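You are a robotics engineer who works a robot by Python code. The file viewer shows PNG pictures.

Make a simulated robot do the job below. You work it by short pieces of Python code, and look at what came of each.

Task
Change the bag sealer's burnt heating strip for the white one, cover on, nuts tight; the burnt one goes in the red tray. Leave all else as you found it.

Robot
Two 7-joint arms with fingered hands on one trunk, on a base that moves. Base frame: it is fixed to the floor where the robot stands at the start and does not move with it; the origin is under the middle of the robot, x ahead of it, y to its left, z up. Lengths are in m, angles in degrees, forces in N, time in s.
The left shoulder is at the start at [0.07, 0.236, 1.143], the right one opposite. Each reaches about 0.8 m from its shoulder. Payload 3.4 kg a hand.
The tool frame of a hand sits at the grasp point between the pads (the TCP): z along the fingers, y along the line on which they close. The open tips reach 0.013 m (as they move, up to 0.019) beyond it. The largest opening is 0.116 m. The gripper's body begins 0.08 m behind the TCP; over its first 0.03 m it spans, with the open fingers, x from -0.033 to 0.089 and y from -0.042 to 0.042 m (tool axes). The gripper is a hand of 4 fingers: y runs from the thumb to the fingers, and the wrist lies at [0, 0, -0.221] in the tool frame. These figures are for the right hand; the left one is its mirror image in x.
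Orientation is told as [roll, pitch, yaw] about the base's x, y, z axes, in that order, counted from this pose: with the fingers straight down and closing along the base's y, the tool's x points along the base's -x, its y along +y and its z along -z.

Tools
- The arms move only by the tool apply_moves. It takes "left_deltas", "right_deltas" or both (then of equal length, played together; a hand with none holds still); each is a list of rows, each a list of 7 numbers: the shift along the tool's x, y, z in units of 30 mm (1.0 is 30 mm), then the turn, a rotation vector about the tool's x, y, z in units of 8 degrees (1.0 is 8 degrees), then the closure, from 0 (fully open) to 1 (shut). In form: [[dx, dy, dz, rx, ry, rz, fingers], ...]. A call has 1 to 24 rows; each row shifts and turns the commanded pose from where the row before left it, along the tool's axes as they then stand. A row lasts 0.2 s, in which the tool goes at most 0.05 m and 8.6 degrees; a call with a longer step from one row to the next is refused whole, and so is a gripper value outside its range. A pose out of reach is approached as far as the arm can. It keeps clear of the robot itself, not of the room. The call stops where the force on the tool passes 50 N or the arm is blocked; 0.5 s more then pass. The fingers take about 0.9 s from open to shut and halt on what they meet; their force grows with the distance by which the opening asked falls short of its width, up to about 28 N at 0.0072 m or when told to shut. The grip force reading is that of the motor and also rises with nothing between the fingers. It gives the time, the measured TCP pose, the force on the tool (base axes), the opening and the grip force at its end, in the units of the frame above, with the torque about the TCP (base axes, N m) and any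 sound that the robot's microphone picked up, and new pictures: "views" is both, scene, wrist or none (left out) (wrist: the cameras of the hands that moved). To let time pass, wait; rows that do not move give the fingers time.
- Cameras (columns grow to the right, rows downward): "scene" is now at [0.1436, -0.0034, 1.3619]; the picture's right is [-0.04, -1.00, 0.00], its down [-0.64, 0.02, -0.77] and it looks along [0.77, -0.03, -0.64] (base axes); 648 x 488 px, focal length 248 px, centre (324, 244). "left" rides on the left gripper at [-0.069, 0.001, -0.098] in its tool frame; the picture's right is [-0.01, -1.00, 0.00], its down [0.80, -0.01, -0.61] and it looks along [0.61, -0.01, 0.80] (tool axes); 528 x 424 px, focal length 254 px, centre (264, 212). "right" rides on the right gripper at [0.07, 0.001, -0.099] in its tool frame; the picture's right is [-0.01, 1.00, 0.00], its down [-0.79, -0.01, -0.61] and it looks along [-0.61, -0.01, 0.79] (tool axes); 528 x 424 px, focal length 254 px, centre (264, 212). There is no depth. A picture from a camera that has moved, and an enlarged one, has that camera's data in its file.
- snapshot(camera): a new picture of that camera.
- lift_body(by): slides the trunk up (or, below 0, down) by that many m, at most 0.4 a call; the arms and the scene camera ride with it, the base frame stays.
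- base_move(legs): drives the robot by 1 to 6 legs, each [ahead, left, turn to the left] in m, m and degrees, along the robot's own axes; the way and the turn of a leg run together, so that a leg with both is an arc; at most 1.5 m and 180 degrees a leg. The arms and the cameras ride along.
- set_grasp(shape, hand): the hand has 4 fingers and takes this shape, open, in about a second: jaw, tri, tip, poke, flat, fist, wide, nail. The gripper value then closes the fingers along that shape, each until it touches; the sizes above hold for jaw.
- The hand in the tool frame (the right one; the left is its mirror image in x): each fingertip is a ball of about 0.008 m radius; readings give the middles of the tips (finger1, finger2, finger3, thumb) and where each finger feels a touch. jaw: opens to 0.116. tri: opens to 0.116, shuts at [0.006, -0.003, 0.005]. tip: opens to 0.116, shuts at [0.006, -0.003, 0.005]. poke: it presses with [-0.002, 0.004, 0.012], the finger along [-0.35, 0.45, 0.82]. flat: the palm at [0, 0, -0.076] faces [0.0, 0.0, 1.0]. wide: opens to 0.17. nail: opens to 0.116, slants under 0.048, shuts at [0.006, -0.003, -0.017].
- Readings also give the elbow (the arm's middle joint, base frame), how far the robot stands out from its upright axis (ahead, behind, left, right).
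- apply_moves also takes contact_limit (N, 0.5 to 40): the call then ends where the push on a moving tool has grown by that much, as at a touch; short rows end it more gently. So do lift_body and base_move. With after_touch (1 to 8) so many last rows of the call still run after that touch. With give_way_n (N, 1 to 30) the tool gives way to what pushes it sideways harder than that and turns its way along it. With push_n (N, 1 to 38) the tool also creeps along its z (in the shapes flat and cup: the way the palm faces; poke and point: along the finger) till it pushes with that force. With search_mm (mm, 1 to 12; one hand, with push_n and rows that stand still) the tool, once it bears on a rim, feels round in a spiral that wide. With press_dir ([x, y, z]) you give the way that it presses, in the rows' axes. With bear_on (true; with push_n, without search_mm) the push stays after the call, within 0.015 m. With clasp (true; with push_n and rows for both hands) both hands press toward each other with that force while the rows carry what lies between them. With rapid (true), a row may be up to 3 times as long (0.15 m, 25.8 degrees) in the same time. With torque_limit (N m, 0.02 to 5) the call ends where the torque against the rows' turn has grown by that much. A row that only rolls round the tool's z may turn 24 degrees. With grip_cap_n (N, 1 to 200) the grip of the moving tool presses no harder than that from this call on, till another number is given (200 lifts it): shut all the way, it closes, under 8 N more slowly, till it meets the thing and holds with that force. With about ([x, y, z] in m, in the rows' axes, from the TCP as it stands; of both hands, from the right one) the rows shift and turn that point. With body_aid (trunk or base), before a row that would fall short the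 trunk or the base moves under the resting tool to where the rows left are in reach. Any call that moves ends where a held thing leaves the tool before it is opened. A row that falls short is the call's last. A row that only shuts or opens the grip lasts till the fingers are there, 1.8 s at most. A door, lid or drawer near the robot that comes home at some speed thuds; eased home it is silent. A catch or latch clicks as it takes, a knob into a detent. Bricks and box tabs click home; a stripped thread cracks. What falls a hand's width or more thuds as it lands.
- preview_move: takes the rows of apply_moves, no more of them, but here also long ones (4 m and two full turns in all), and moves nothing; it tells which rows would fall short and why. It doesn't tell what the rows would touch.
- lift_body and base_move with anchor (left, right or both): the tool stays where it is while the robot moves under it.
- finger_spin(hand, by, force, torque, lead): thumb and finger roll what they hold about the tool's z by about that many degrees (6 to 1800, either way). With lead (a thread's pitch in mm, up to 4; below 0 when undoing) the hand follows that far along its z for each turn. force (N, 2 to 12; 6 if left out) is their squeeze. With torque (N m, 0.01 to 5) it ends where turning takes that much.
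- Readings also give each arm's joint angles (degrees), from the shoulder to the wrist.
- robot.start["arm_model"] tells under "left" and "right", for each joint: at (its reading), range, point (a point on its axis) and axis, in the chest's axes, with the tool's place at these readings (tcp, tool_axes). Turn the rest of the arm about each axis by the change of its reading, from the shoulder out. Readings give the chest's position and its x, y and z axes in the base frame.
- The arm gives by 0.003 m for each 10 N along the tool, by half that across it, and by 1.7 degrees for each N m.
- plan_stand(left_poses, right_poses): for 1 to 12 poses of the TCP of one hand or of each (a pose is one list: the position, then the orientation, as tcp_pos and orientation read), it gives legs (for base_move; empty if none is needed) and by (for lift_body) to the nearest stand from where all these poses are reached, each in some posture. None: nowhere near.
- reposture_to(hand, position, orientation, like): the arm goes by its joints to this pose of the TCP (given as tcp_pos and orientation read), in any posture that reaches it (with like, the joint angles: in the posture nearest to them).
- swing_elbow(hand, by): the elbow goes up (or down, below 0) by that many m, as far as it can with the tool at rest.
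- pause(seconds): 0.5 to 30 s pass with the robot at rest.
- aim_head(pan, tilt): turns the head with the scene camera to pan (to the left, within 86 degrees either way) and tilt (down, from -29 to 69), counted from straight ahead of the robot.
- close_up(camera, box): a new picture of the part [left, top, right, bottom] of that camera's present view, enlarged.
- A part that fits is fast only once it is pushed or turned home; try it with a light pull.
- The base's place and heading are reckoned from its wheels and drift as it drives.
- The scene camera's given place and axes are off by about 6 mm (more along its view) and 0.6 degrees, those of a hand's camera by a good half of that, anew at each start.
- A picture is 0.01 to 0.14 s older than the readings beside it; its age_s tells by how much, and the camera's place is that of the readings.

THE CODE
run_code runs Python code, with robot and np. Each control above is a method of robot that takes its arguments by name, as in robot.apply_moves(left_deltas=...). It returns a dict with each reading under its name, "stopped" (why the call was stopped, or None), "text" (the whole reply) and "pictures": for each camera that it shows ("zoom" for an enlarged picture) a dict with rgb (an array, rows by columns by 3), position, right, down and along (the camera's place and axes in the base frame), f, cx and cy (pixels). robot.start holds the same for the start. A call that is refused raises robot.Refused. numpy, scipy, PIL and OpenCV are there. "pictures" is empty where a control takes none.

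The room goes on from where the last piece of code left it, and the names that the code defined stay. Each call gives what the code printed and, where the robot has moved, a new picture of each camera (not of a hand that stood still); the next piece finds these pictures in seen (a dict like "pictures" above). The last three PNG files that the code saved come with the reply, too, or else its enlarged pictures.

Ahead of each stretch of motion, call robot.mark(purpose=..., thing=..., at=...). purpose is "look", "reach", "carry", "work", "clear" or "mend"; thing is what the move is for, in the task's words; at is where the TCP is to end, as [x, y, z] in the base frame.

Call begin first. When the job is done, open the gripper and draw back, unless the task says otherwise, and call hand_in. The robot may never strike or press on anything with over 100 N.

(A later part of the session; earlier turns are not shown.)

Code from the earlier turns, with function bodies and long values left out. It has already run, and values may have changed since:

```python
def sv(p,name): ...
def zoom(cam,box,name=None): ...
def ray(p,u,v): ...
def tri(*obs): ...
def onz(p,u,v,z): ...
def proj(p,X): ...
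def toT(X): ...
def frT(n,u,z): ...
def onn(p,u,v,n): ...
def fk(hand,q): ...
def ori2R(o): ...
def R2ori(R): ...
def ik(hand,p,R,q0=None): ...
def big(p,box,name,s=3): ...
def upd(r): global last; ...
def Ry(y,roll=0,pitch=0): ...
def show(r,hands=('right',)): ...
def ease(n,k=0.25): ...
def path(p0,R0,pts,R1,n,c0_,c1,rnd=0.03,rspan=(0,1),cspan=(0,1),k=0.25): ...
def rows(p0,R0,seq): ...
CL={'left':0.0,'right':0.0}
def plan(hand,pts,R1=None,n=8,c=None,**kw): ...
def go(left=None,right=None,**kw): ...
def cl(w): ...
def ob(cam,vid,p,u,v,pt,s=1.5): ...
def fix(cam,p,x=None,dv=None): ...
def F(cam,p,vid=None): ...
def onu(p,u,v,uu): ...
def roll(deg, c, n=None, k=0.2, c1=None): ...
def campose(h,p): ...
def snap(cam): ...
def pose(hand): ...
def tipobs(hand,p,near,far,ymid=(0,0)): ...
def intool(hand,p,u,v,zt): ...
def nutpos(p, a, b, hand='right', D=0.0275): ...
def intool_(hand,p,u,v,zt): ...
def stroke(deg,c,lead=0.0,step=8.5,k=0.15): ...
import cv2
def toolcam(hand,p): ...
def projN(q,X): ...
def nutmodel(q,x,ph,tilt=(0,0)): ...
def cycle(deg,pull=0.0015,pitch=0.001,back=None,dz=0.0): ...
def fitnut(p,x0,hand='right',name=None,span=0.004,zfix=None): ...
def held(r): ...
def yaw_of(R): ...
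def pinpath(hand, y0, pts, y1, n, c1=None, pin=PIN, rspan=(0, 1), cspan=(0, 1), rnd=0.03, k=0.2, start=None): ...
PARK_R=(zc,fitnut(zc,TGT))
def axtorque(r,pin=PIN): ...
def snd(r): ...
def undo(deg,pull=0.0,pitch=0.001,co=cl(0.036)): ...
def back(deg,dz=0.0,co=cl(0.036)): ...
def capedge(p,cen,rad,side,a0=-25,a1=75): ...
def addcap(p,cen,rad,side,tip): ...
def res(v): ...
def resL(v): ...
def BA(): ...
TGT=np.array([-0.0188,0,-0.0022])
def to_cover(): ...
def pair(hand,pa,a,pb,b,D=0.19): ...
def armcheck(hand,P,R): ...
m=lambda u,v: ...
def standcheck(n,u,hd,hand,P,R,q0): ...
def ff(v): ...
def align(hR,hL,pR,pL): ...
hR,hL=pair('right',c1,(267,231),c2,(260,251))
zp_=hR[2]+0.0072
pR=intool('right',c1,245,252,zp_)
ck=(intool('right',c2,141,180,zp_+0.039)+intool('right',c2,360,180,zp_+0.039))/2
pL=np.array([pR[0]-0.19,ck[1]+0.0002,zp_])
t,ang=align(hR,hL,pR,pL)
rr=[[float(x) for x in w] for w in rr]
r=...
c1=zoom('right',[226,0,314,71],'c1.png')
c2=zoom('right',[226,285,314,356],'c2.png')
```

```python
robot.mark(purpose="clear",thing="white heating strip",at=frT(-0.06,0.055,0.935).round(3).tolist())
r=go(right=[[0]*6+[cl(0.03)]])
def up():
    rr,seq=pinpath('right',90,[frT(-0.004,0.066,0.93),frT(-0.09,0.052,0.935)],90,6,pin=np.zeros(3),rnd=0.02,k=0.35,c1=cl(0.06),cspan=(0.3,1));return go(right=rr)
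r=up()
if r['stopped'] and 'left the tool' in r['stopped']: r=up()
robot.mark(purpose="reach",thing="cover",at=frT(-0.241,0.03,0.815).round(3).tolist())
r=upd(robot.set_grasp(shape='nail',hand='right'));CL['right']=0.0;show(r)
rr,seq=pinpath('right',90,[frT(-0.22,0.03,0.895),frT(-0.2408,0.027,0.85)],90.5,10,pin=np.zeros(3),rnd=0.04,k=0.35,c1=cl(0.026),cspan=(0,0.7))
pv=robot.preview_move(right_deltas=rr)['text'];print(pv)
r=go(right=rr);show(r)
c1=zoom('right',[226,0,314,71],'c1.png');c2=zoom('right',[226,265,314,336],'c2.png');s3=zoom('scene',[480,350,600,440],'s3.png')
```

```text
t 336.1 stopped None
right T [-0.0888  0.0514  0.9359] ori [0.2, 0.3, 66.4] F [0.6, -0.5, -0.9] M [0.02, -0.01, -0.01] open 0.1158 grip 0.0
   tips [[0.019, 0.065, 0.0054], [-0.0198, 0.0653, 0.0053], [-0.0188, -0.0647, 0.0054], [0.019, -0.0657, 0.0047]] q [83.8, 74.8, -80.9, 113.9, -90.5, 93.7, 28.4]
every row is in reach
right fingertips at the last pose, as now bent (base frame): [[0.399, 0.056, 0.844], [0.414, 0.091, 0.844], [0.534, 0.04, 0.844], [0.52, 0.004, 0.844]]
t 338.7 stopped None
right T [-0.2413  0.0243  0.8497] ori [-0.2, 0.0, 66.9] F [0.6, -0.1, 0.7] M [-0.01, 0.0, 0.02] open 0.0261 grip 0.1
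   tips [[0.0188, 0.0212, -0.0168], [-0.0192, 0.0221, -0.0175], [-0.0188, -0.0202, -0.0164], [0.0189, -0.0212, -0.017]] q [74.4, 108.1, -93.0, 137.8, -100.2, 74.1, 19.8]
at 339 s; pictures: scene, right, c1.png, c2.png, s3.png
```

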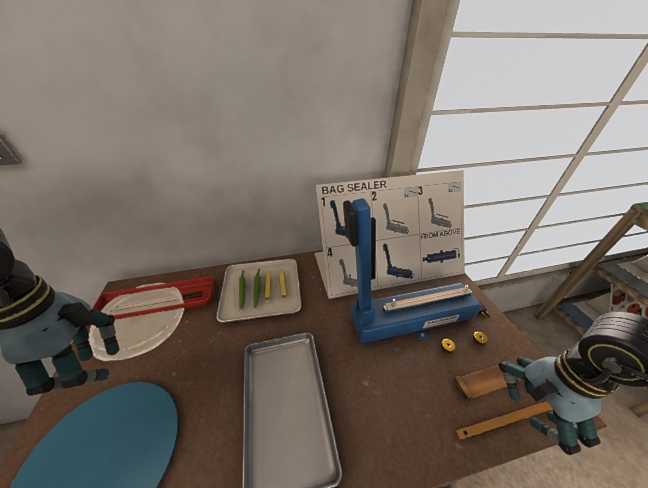

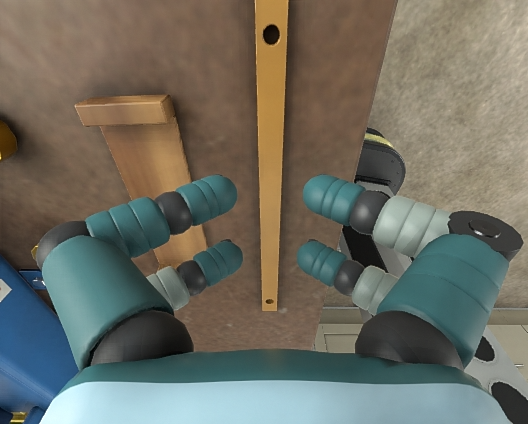

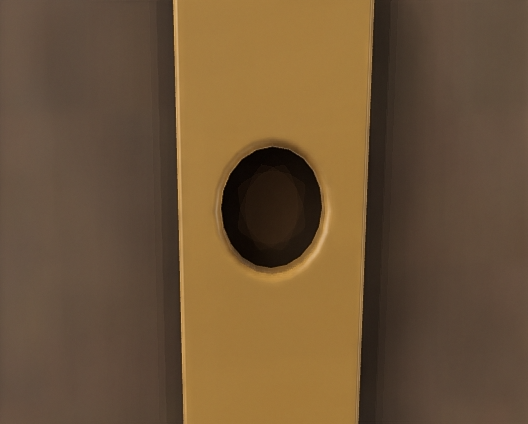

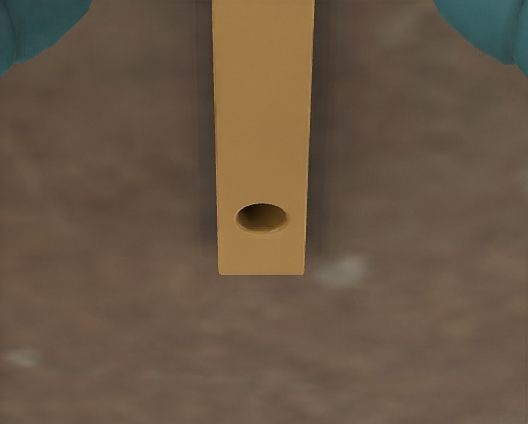

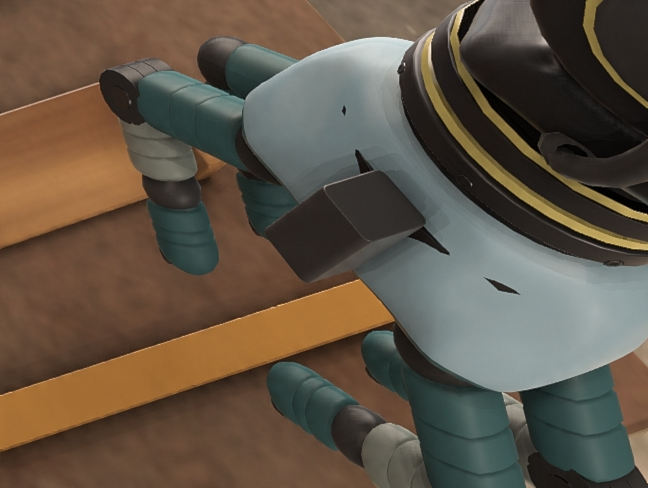

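```python
hR,hL=pair('right',c1,(272,208),c2,(261,218));print(hR,hL)
ang=np.degrees((hR[1]-hL[1])/0.19);yc=hR[1]-(hR[1]-hL[1])*hR[0]/0.19
d=np.array([hR[0]-0.073,yc,hR[2]+0.005+0.009-0.005]);print(d,ang)
rr=[[*map(float,d*s/0.03),0,0,float(ang*s/8),cl(0.025)] for s in np.diff(np.r_[0,ease(5,0.4)])]
r=go(right=rr)
r=go(right=[[0,0,0.0015/0.03,0,0,0,cl(0.025)]]*7,contact_limit=2.5);show(r)
c1=zoom('right',[226,0,314,71],'c1.png');c3=zoom('right',[204,160,334,265],'c3.png');s3=zoom('scene',[490,375,562,435],'s3.png')
```

```text
[0.0694 0.0008 0.0243] [-0.1206  0.0008  0.0243]
[-0.0036  0.0008  0.0333] 0.0
t 341.6 stopped stopped in row 5 (right hand): the force on the tool changed by as much as was asked; the commanded pose now lies on the row's line, as far along as the tool got
right T [-0.2424  0.0294  0.8125] ori [-0.3, 0.1, 66.9] F [0.4, -0.4, 2.2] M [-0.05, -0.03, 0.0] open 0.0258 grip 0.1
   tips [[0.0186, 0.0204, -0.0177], [-0.0192, 0.0221, -0.0175], [-0.0188, -0.0202, -0.0164], [0.0189, -0.0212, -0.017]] q [70.1, 104.6, -97.2, 135.6, -106.2, 67.8, 22.7]
   right_touch [None, None, None, [0.0188, -0.0182, -0.0081]]
at 342 s; pictures: scene, right, c1.png, c3.png, s3.png
```

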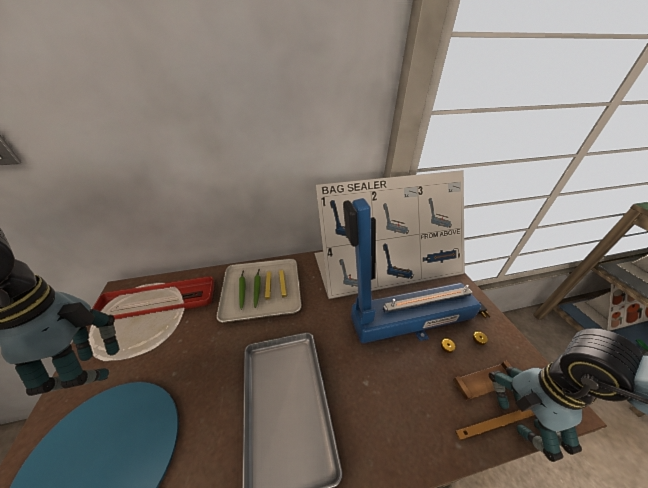

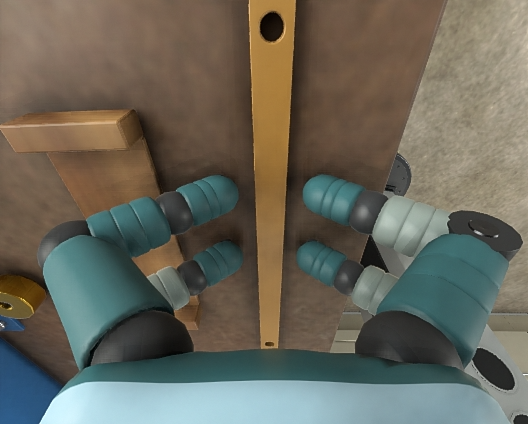

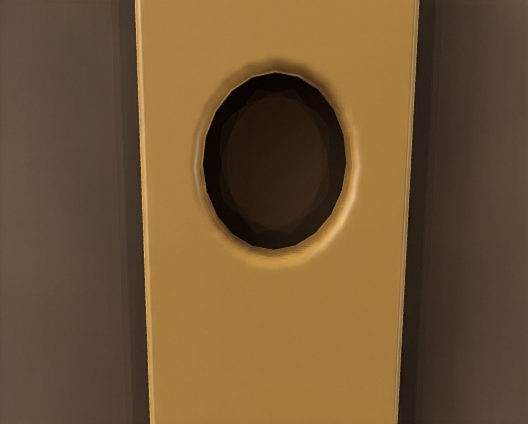

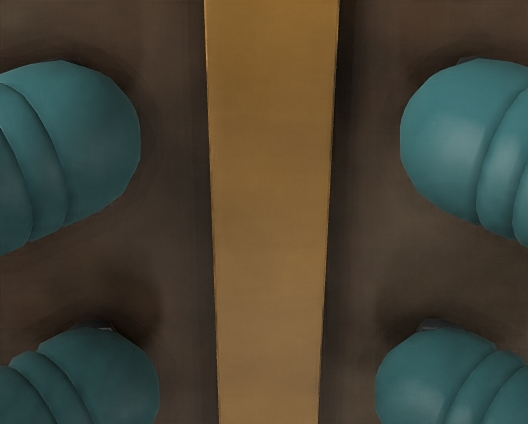

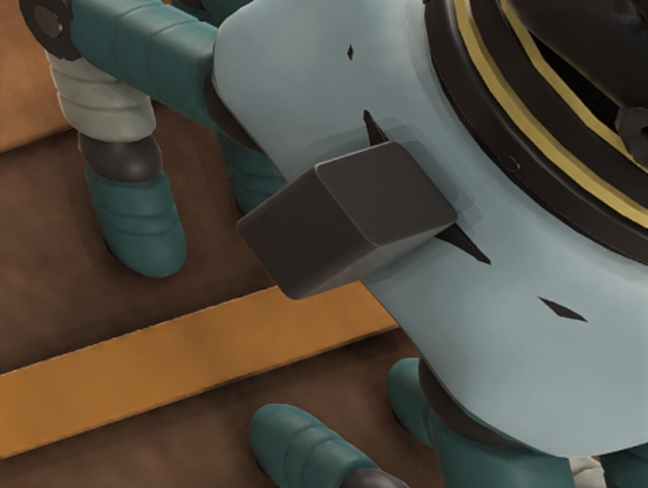

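```python
r=go(right=[[0]*6+[1.0]]*5,grip_cap_n=6,push_n=3);show(r)
c1=zoom('right',[226,0,314,71],'c1.png');c3=zoom('right',[204,160,334,265],'c3.png');s3=zoom('scene',[490,375,562,435],'s3.png')
```

```text
t 343.7 stopped None
right T [-0.2419  0.0295  0.8131] ori [-0.2, 0.0, 66.9] F [-0.7, -0.3, 4.0] M [-0.03, -0.01, 0.0] open 0.0045 grip 5.7
   tips [[0.0182, 0.0096, -0.0184], [-0.0192, 0.0099, -0.0179], [-0.019, -0.0092, -0.0174], [0.0192, -0.0091, -0.0185]] q [70.2, 104.6, -97.0, 135.7, -106.0, 68.0, 22.7]
   left_mean force [-0.08, -0.28, 0.05]
   right_mean force [-0.38, -0.16, 4.29]
   right_touch [[0.0201, 0.0078, -0.0111], [-0.017, 0.0076, -0.0114], [-0.02, -0.006, -0.0104], [0.017, -0.0059, -0.0109]]
at 344 s; pictures: scene, right, c1.png, c3.png, s3.png
```

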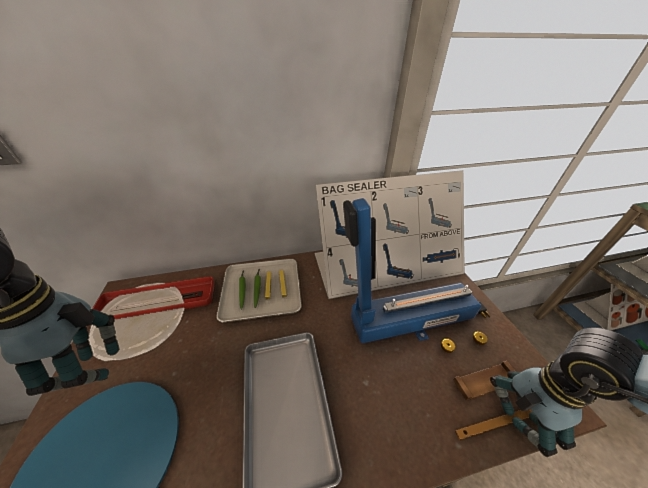

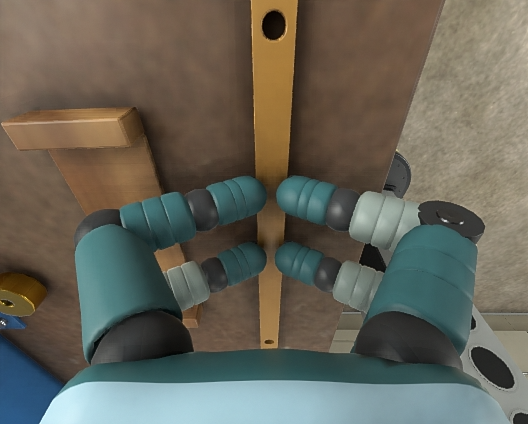

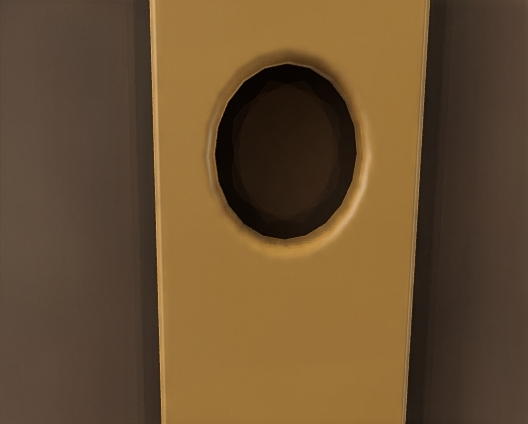

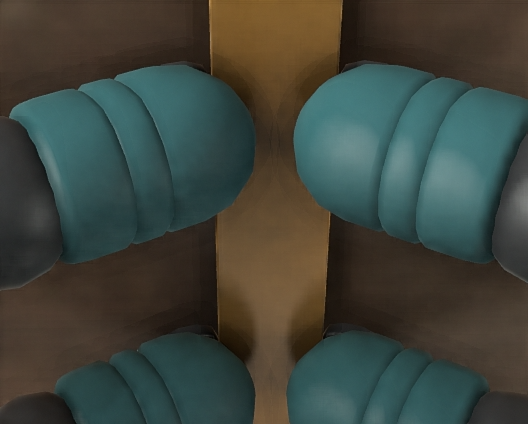

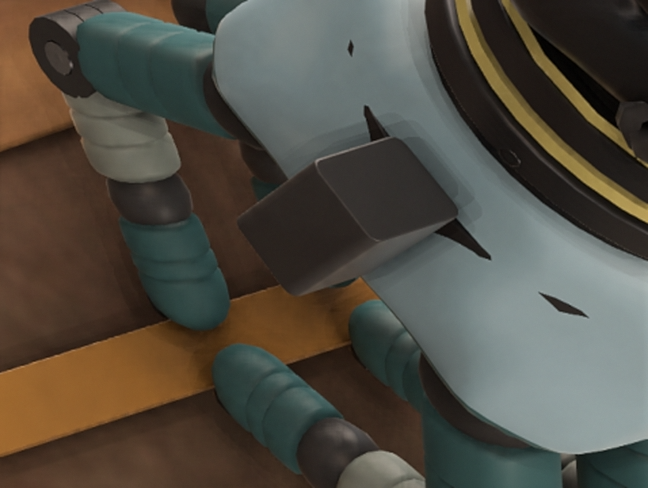

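```python
robot.mark(purpose="carry",thing="cover",at=frT(-0.003,0.071,0.885).round(3).tolist())
r=go(right=[[0,0,-x/0.03,0,0,0,1.0] for x in(0.004,0.008,0.005)]+[[0]*6+[1.0]]*2);show(r)
c1=zoom('right',[226,0,314,71],'c1.png');c2=zoom('right',[226,295,314,366],'c2.png');c3=zoom('right',[204,160,334,265],'c3.png')
```

```text
t 344.8 stopped None
right T [-0.2415  0.0295  0.8282] ori [-0.2, 0.0, 66.9] F [-0.4, 0.5, -1.0] M [-0.04, 0.0, 0.02] open 0.0046 grip 5.9
   tips [[0.0182, 0.0096, -0.0184], [-0.0192, 0.0099, -0.0179], [-0.0188, -0.0109, -0.0178], [0.0192, -0.0091, -0.0185]] q [71.0, 106.1, -94.8, 137.2, -103.8, 70.4, 22.1]
   left_mean force [0.2, -0.02, 0.36]
   right_mean force [0.01, 0.0, 0.42]
   right_touch [[0.0203, 0.0075, -0.0098], [-0.0168, 0.0067, -0.01], [-0.0199, -0.0059, -0.0105], [0.0184, -0.0059, -0.0103]]
at 345 s; pictures: scene, right, c1.png, c2.png, c3.png
```

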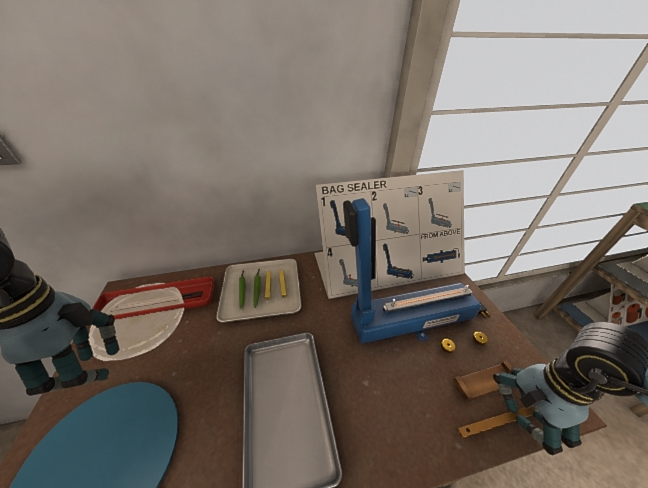

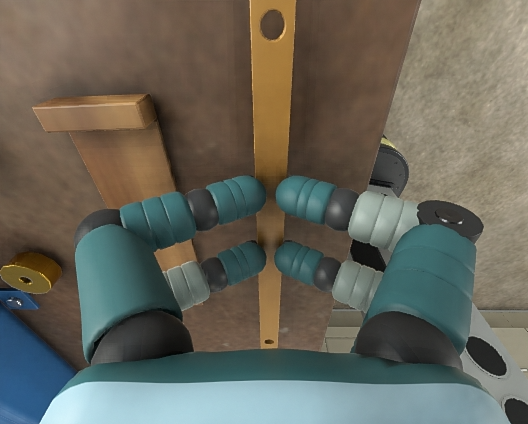

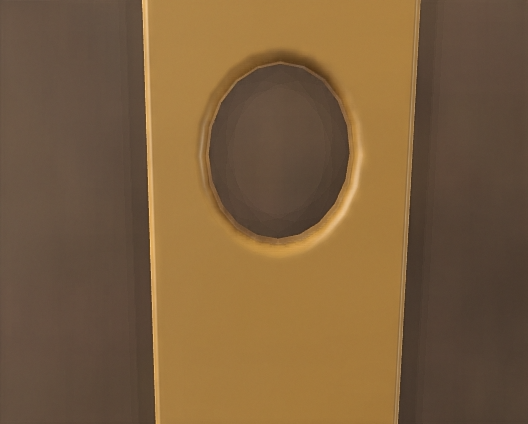

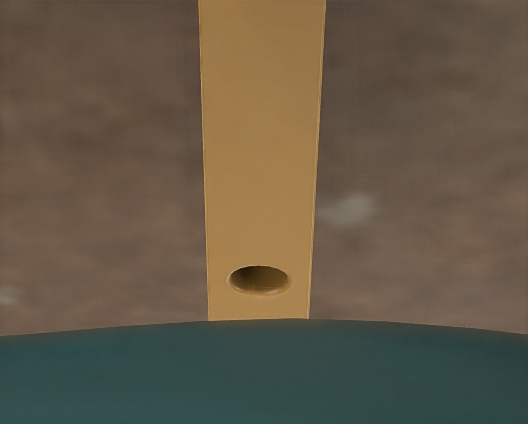

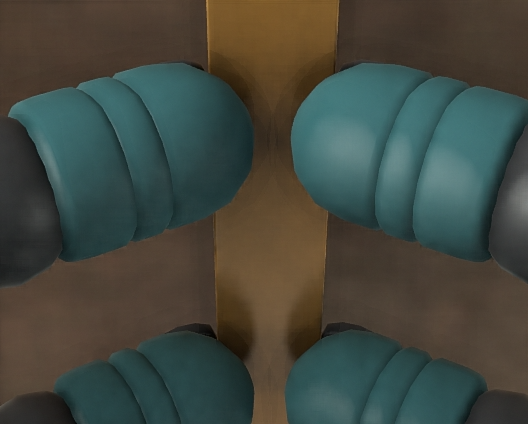

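```python
def shift(a,b,box):
    A=cv2.cvtColor(np.asarray(a['rgb']).astype('uint8'),cv2.COLOR_RGB2GRAY).astype('float32');B=cv2.cvtColor(np.asarray(b['rgb']).astype('uint8'),cv2.COLOR_RGB2GRAY).astype('float32')
    t=A[box[1]:box[3],box[0]:box[2]];m=cv2.matchTemplate(B,t,cv2.TM_CCOEFF_NORMED);_,mx,_,l=cv2.minMaxLoc(m);return l[0]-box[0],l[1]-box[1],round(mx,2)
print(pair('right',c1,(279,152),c2,(260,281)))
r=upd(robot.pause(seconds=4));show(r)
d1=zoom('right',[226,0,314,71]);d2=zoom('right',[226,295,314,366])
print(shift(c1,d1,(190,40,370,265)),shift(c2,d2,(215,250,305,305)))
```

```text
(array([ 0.0733,  0.0005, -0.0123]), array([-0.1167,  0.0002, -0.0123]))
t 348.8 stopped None
right T [-0.2414  0.0295  0.8281] ori [-0.2, 0.0, 66.9] F [1.2, 0.3, 0.4] M [0.01, 0.0, 0.01] open 0.0048 grip 6.6
   tips [[0.0182, 0.0096, -0.0184], [-0.0192, 0.0099, -0.0179], [-0.019, -0.0086, -0.018], [0.0192, -0.0091, -0.0185]] q [71.0, 106.1, -94.8, 137.1, -103.8, 70.4, 22.1]
   left_mean force [-0.02, 0.07, -0.02]
   right_mean force [0.04, 0.0, -0.14]
   right_touch [[0.0197, 0.0068, -0.01], [-0.0182, 0.0071, -0.0098], [-0.0199, -0.0062, -0.0104], [0.0184, -0.0065, -0.0099]]
(-2, 0, 0.98) (2, -3, 0.99)
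at 349 s; pictures: scene, 354_zoom.png, 355_zoom.png
```

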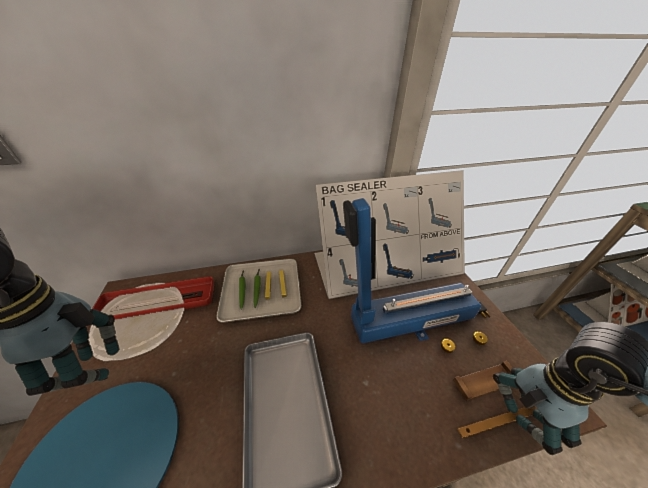

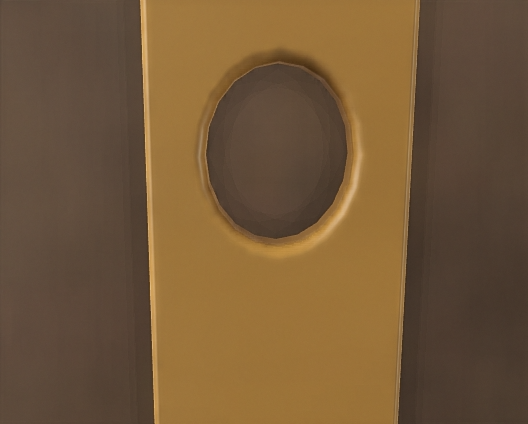

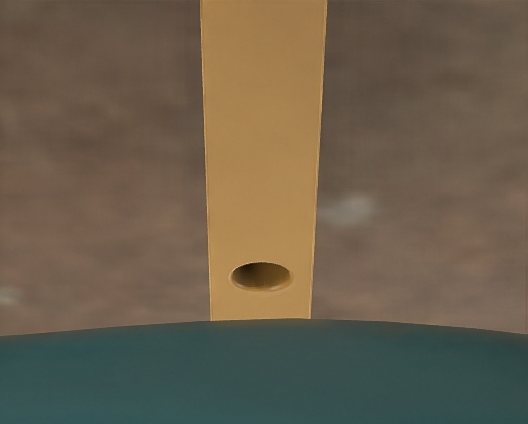

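```python
rr,seq=pinpath('right',90.5,[frT(-0.225,0.032,0.862),frT(-0.09,0.06,0.905),frT(-0.0175,0.0705,0.909)],90.1,14,pin=np.zeros(3),rnd=0.04,k=0.4)
r=go(right=rr+[[0]*6+[1.0]]);show(r)
c1=zoom('right',[200,0,310,88],'c1.png');c2=zoom('right',[216,290,304,361],'c2.png')
```

```text
t 352.0 stopped None
right T [-0.0168  0.0675  0.9119] ori [0.1, -0.1, 66.8] F [0.1, 0.4, -0.5] M [0.0, 0.01, 0.0] open 0.0049 grip 6.2
   tips [[0.0182, 0.0096, -0.0184], [-0.0192, 0.0099, -0.0179], [-0.019, -0.0086, -0.018], [0.0192, -0.0091, -0.0185]] q [82.9, 59.6, -82.8, 97.0, -93.3, 91.5, 26.1]
   right_touch [[0.0201, 0.007, -0.0099], [-0.0178, 0.0065, -0.0096], [-0.0199, -0.0061, -0.0095], [0.0167, -0.0063, -0.0103]]
at 352 s; pictures: scene, right, c1.png, c2.png
```

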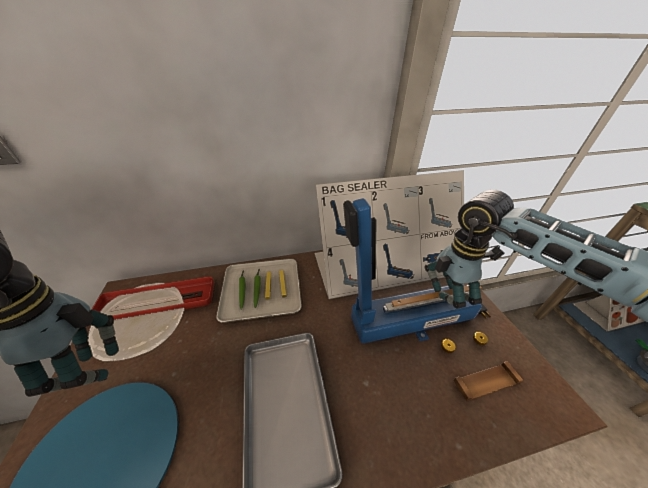

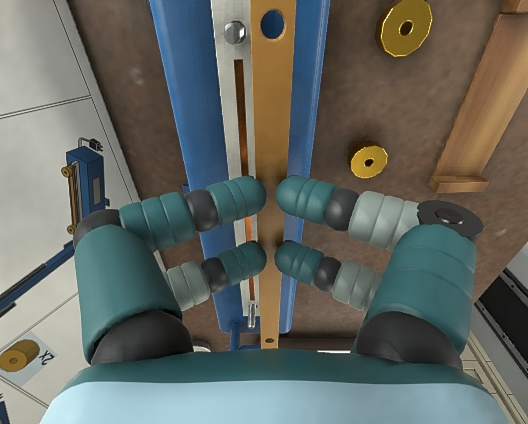

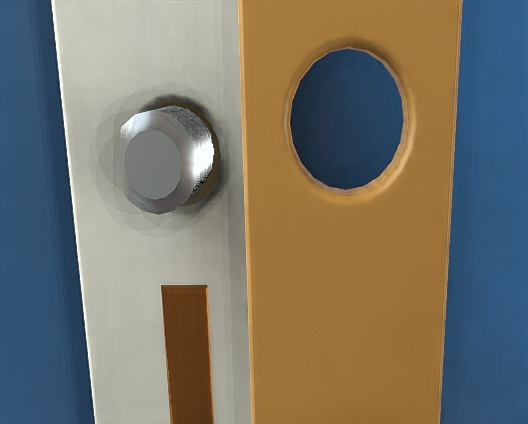

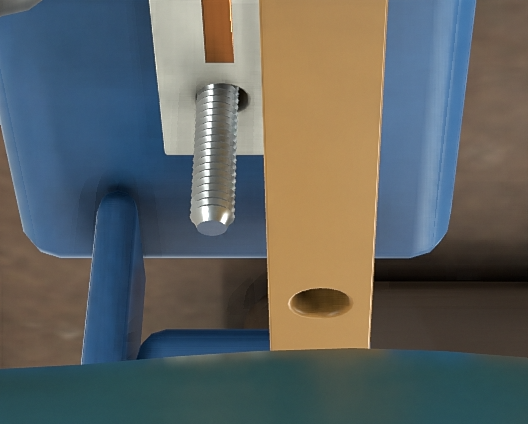

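```python
hR,hL=pair('right',c1,(348,119),c2,(320,303));pR,pL=pair('right',c1,(151,164),c2,(211,228));print(hR,hL,pR,pL)
t,ang=align(hR,hL,pR,pL);gap=pR[2]-hR[2]-0.005;print(t,ang,gap)
dz=gap-0.0022
rr=[[float(t[0]*s/0.03),float(t[1]*s/0.03),float(dz*0.3*s/0.03),0,0,float(ang*s/8),1.0] for s in np.diff(np.r_[0,ease(4,0.4)])]+[[0,0,float(dz*0.35/0.03),0,0,0,1.0]]*2+[[0]*6+[1.0]]
r=go(right=rr);show(r)
c1=zoom('right',[226,0,314,71],'c1.png');c2=zoom('right',[226,290,314,361],'c2.png');s3=zoom('scene',[372,285,426,325],'s3.png')
```

```text
[ 0.0735  0.0005 -0.0114] [-0.1165  0.0002 -0.0114] [ 0.0709 -0.0129 -0.0003] [-0.1191 -0.014  -0.0003]
[-0.00259724 -0.01370946] 0.24124175656549945 0.0061
t 353.5 stopped None
right T [-0.0032  0.0684  0.9047] ori [0.3, -0.1, 66.2] F [0.5, 0.7, -0.1] M [-0.01, 0.0, 0.03] open 0.0049 grip 6.3
   tips [[0.0182, 0.0096, -0.0184], [-0.0192, 0.0099, -0.0179], [-0.019, -0.0086, -0.018], [0.0192, -0.0091, -0.0185]] q [82.5, 56.8, -83.0, 93.6, -93.9, 91.0, 25.9]
   right_touch [[0.0202, 0.0074, -0.0095], [-0.019, 0.0072, -0.0105], [-0.0201, -0.0061, -0.0102], [0.0178, -0.007, -0.0093]]
at 353 s; pictures: scene, right, c1.png, c2.png, s3.png
```

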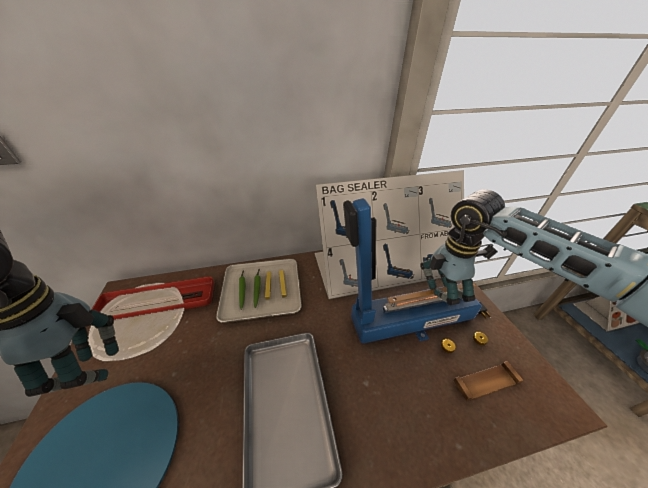

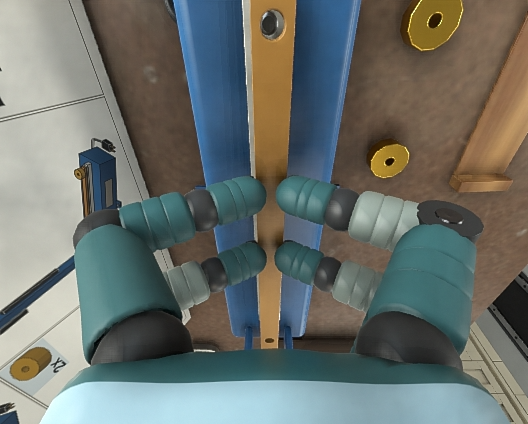

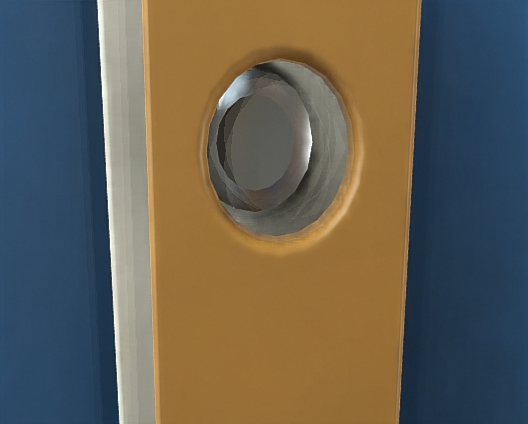

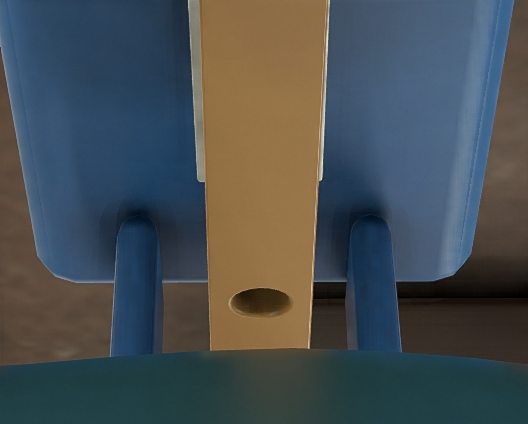

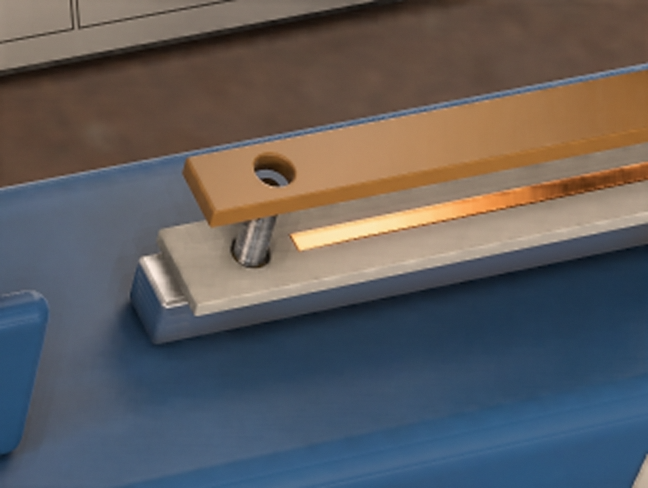

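```python
r=go(right=[[0,-0.0005/0.03,0.0005/0.03,0,0,0,1.0]]+[[0,0,0.0012/0.03,0,0,0,1.0]]*6,contact_limit=2.5);show(r)
c1=zoom('right',[226,0,314,71],'c1.png');c2=zoom('right',[226,290,314,361],'c2.png');s3=zoom('scene',[372,285,426,325],'s3.png')
```

```text
t 355.2 stopped None
right T [-0.0026  0.0707  0.8997] ori [0.2, -0.1, 66.2] F [0.3, -0.2, -0.3] M [0.0, 0.02, 0.03] open 0.0046 grip 5.8
   tips [[0.0188, 0.01, -0.0189], [-0.0191, 0.0109, -0.0193], [-0.0195, -0.0102, -0.018], [0.0187, -0.0103, -0.018]] q [81.8, 56.6, -83.3, 93.3, -94.4, 90.1, 25.8]
   right_touch [[0.0185, 0.0064, -0.0087], [-0.0187, 0.006, -0.011], [-0.019, -0.0073, -0.009], [0.0174, -0.0074, -0.0087]]
at 355 s; pictures: scene, right, c1.png, c2.png, s3.png
```

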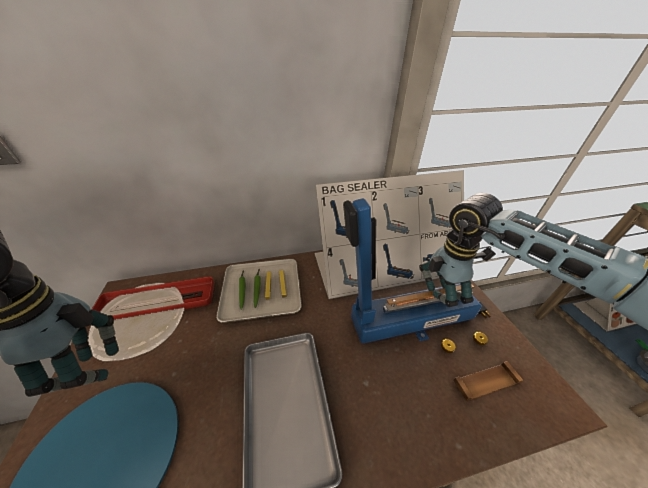

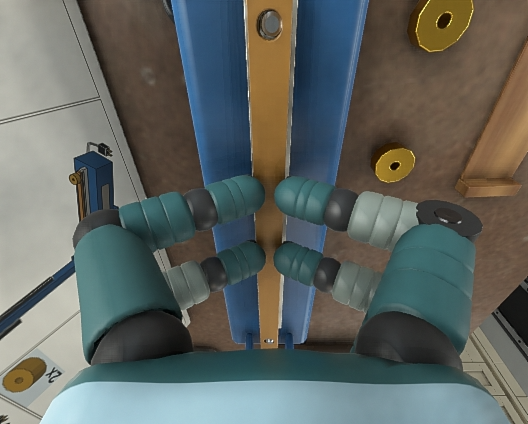

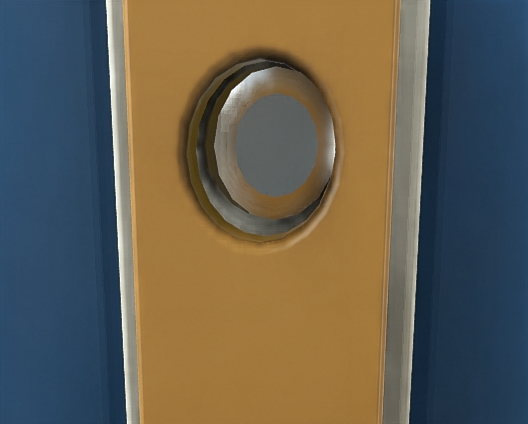

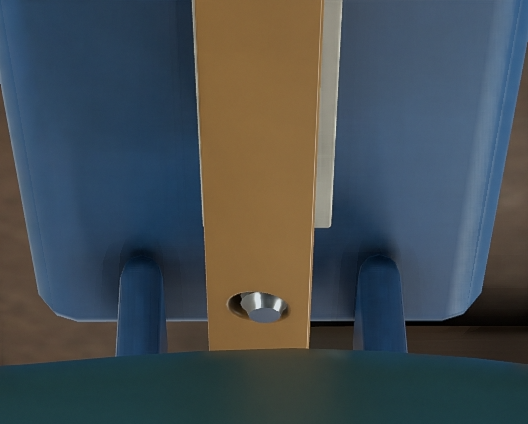

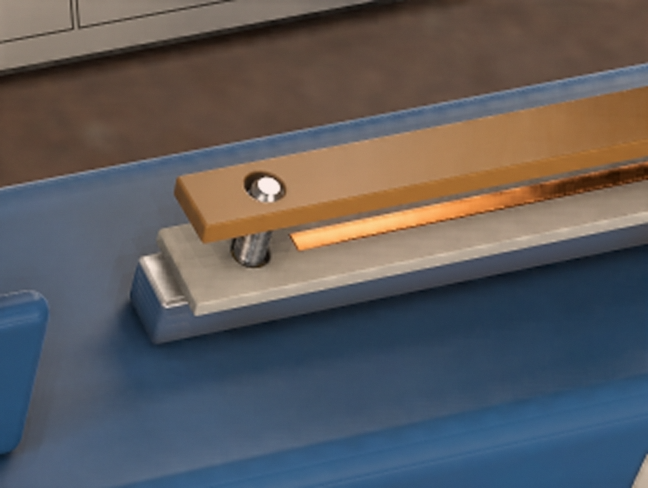

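```python
r=go(right=[[0,0.0004/0.03,0.002/0.03,0,0,0,1.0]]+[[0,0,0.0025/0.03,0,0,0,1.0]]*4+[[0,0,0.001/0.03,0,0,0,1.0]]*3,contact_limit=2.5);show(r)
c1=zoom('right',[226,0,314,71],'c1.png');s3=zoom('scene',[375,268,483,330],'s3.png')
```

```text
t 357.2 stopped stopped in row 8 (right hand): the force on the tool changed by as much as was asked; the commanded pose now lies on the row's line, as far along as the tool got
right T [-0.0048  0.0681  0.8851] ori [0.3, -0.1, 66.2] F [0.7, -0.1, 0.0] M [0.0, 0.04, 0.02] open 0.0059 grip 5.7
   tips [[0.0188, 0.01, -0.0189], [-0.0191, 0.0109, -0.0193], [-0.0201, -0.0105, -0.0197], [0.0187, -0.0103, -0.018]] q [80.5, 56.8, -83.7, 93.4, -95.2, 88.6, 25.7]
   right_touch [[0.0177, 0.0071, -0.0103], [-0.019, 0.0066, -0.011], [-0.019, -0.0057, -0.0105], [0.0189, -0.0064, -0.0099]]
at 357 s; pictures: scene, right, c1.png, s3.png
```

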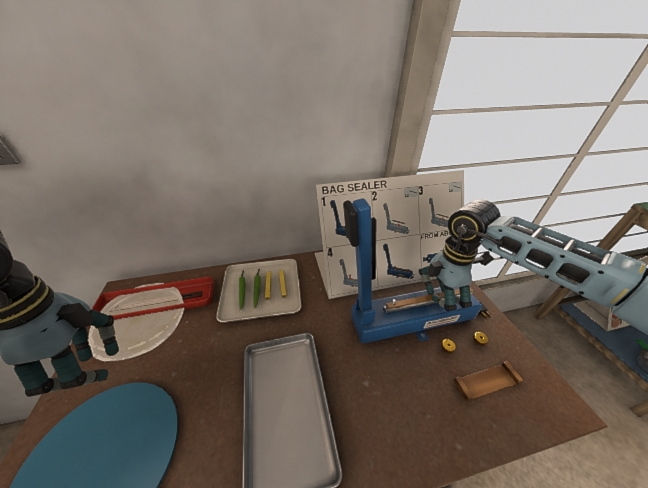

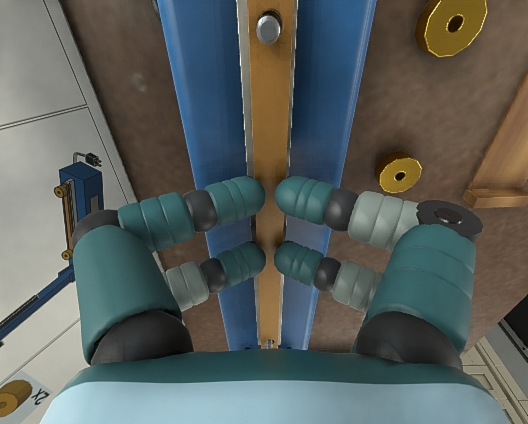

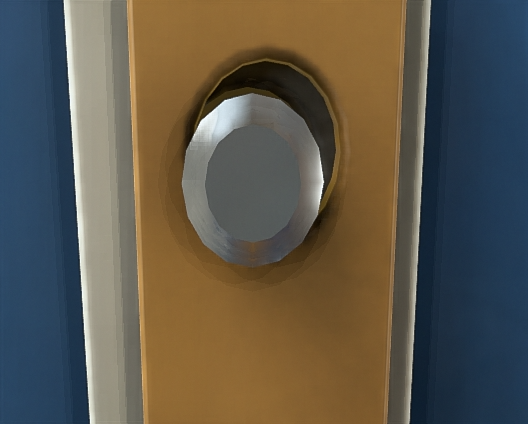

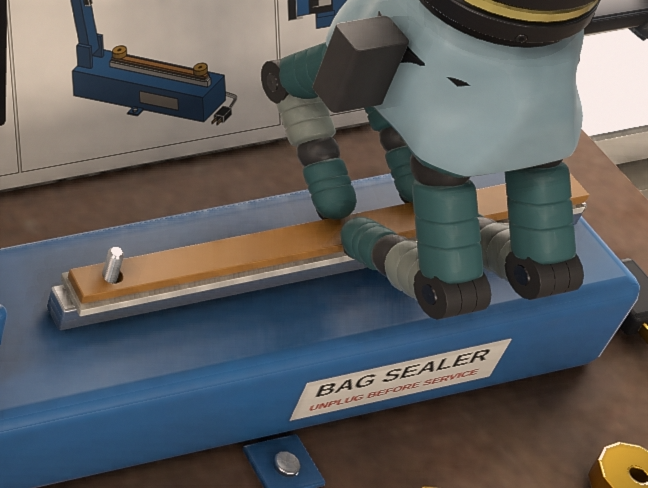

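```python
robot.mark(purpose="clear",thing="cover",at=frT(-0.05,0.05,0.93).round(3).tolist())
r=go(right=[[0,0,-0.0005/0.03,0,0,0,cl(0.024)],[0]*6+[cl(0.026)]])
def up():
    rr,seq=pinpath('right',90,[frT(-0.004,0.068,0.925),frT(-0.07,0.045,0.935)],70,6,pin=np.zeros(3),rnd=0.02,k=0.35,c1=cl(0.04),cspan=(0.4,1),rspan=(0.3,1));return go(right=rr)
r=up()
if r['stopped'] and 'left the tool' in r['stopped']: r=up()
s3=zoom('scene',[375,268,483,330],'s3.png')
sn=zoom('scene',[430,318,502,368]);
P,R=campose('right',PARK_R[0]);
robot.mark(purpose="reach",thing="right nut",at=frT(-0.113,0.0,0.836).round(3).tolist())
r=upd(robot.set_grasp(shape='tip',hand='right'));CL['right']=0.0
rr,seq=pinpath('right',70,[frT(-0.093,0.003,0.915),frT(-0.0935,-0.001,0.858)],0,12,rnd=0.04,k=0.25,c1=cl(0.04),cspan=(0,0.6),rspan=(0,0.85))
print(np.abs(np.array(rr)).max(0))
r=go(right=rr,rapid=True);show(r)
zo=zoom('right',[224,165,312,236]);x=fitnut(zo,[-0.019,0,0.0215],name='open.png',span=0.006);print(x)
```

```text
[0.41264711 0.09427547 0.42977589 0.00271541 0.00278047 1.14303628
 0.65517241]
t 363.9 stopped None
right T [-0.1154 -0.0031  0.8589] ori [0.0, 0.0, -23.6] F [0.3, 0.6, -0.6] M [0.0, 0.03, -0.05] open 0.0403 grip 0.2
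   tips [[0.019, 0.0282, 0.0047], [-0.0192, 0.0275, 0.0057], [-0.0191, -0.0276, 0.0048], [0.0192, -0.0283, 0.0053]] q [72.1, 82.4, -82.0, 111.1, -95.8, 81.7, 108.2]
(array([-0.0185,  0.0006,  0.0226]), 11.0, 3.14)
at 364 s; pictures: scene, right, s3.png, open.png
```

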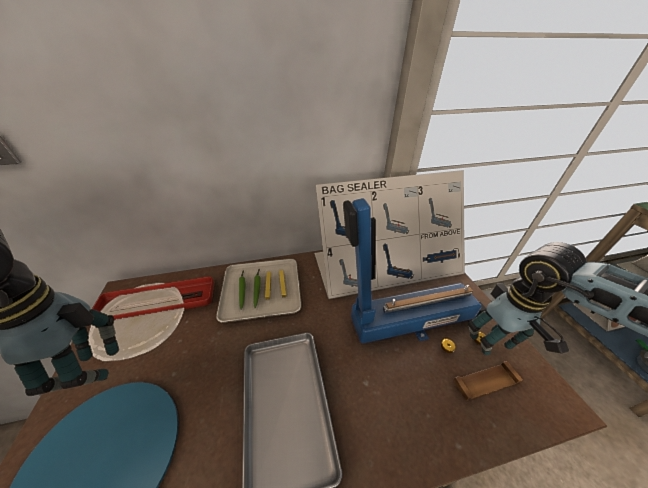

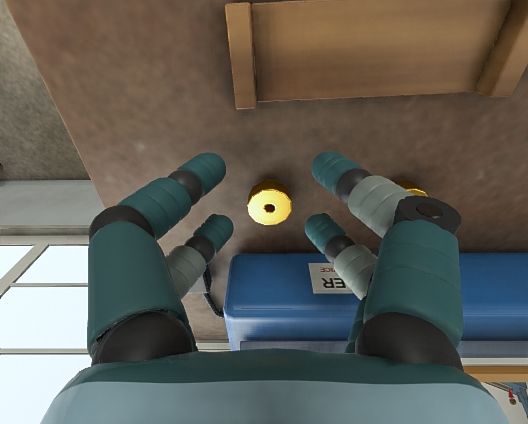

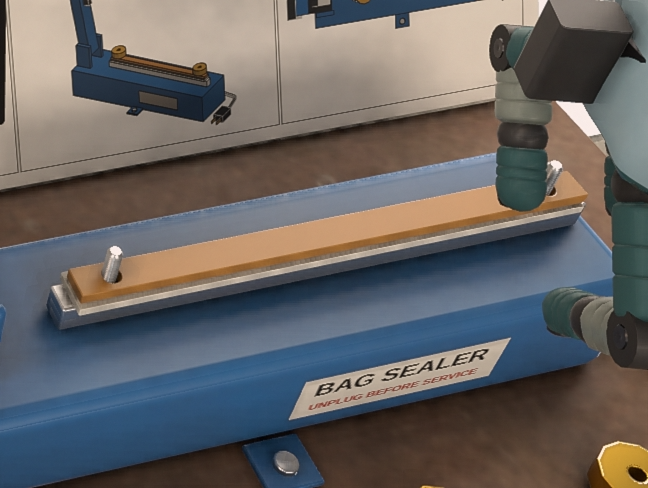

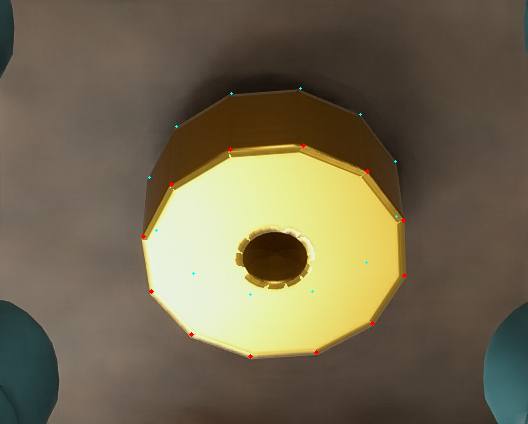

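```python
d=x[0]-np.array([-0.0188,0,-0.0012])
rr=[[*map(float,d*s/0.03),0,0,float(-3*s/8),cl(0.037)] for s in np.diff(np.r_[0,ease(5,0.4)])]
r=go(right=rr,about=[-0.019,0,0])
zo=zoom('right',[224,195,312,266]);x=fitnut(zo,TGT,name='open.png');print(x)
d=x[0]-np.array([-0.0188,0,-0.0012]);d=d*(np.abs(d)>0.0007)*0.6
r=go(right=([[*map(float,d/0.03),0,0,0,cl(0.037)]] if d.any() else [])+[[0]*6+[1.0]],grip_cap_n=18);show(r)
zc=zoom('right',[224,195,312,266]);x=fitnut(zc,TGT,name='shut.png');print(x)
```

```text
(array([-0.0189, -0.0003, -0.0022]), 12.4, 3.14)
t 370.4 stopped None
right T [-0.1141 -0.0037  0.8351] ori [0.1, 0.2, -20.7] F [1.0, -0.2, -0.3] M [-0.02, 0.01, 0.01] open 0.0053 grip 17.9
   tips [[0.019, 0.0057, 0.0036], [-0.0194, 0.0172, 0.0032], [-0.0188, -0.0176, 0.0044], [0.0188, -0.0035, 0.0035]] q [69.7, 81.4, -83.3, 109.7, -97.3, 78.5, 105.3]
   right_touch [None, [-0.0175, 0.0129, 0.0024], [-0.019, -0.0135, 0.0038], None]
(array([-0.0197,  0.0003, -0.0001]), 10.8, 2.89)
at 370 s; pictures: scene, right, open.png, shut.png
```

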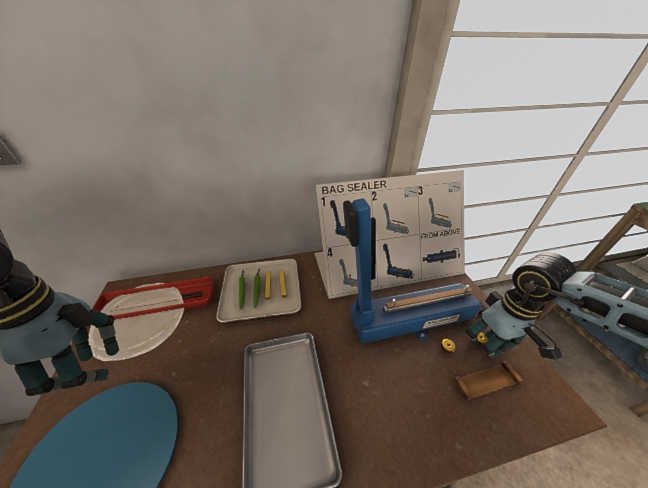

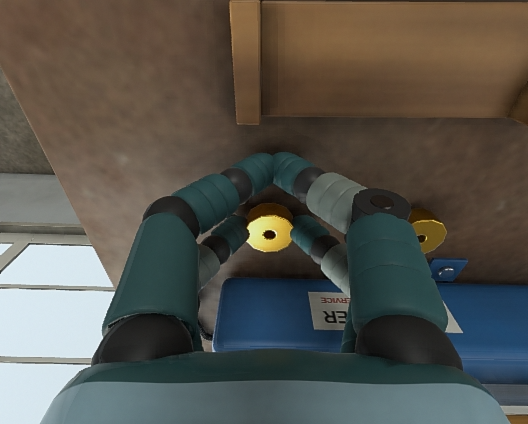

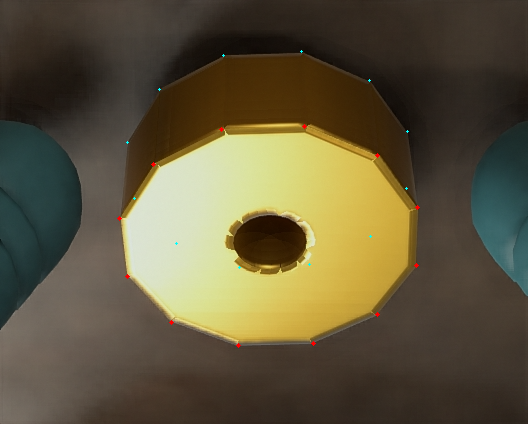

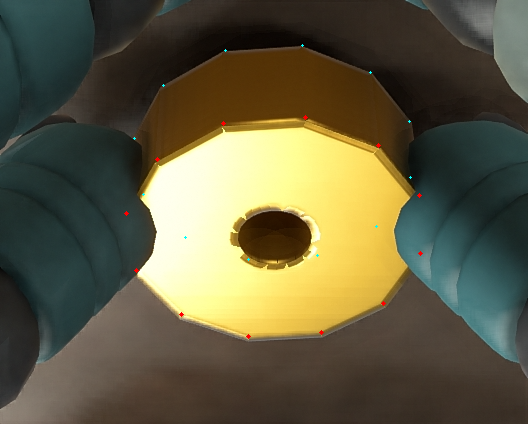

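```python
robot.mark(purpose="carry",thing="right nut",at=frT(0.004,0.016,0.916).round(3).tolist())
PINC=np.array([-0.0187,0.0003,0])
rr,seq=pinpath('right',3,[frT(-0.094,-0.002,0.945),frT(-0.0027,-0.002,0.955),frT(-0.0027,-0.002,0.9335)],250,20,pin=PINC,rspan=(0.18,0.88),rnd=0.04,k=0.2)
print(np.abs(np.array(rr)).max(0));pv=robot.preview_move(right_deltas=rr)['text'];print(pv)
r=go(right=rr+[[0]*6+[1.0]],rapid=True);show(r)
zc=zoom('right',[224,195,312,266]);x=fitnut(zc,[-0.0187,0,-0.0013],name='shut.png',span=0.003);print(x)
zp1=zoom('right',[234,170,304,226],'p1.png');s3=zoom('scene',[440,262,494,302],'s3.png')
```

```text
[3.59180235e-01 5.00981292e-01 4.11144593e-01 1.33704455e-03
 1.33355349e-03 2.75803516e+00 1.00000000e+00]
every row is in reach
right fingertips at the last pose, as now bent (base frame): [[0.703, -0.051, 0.929], [0.685, -0.087, 0.93], [0.659, -0.062, 0.929], [0.696, -0.045, 0.929]]
t 374.7 stopped None
right T [0.0025 0.0146 0.9326] ori [0.0, -0.1, -133.5] F [-0.3, -0.9, -0.7] M [0.0, -0.03, 0.02] open 0.0053 grip 18.3
   tips [[0.019, 0.0057, 0.0036], [-0.0194, 0.0172, 0.0032], [-0.0188, -0.0176, 0.0044], [0.0188, -0.0035, 0.0035]] q [84.5, 58.6, -80.5, 85.9, -93.4, 94.6, -144.0]
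   right_touch [None, [-0.0177, 0.0131, 0.0028], [-0.0194, -0.0128, 0.0042], None]
(array([-0.0198,  0.0002, -0.0005]), 9.4, 2.84)
at 375 s; pictures: scene, right, shut.png, p1.png, s3.png
```

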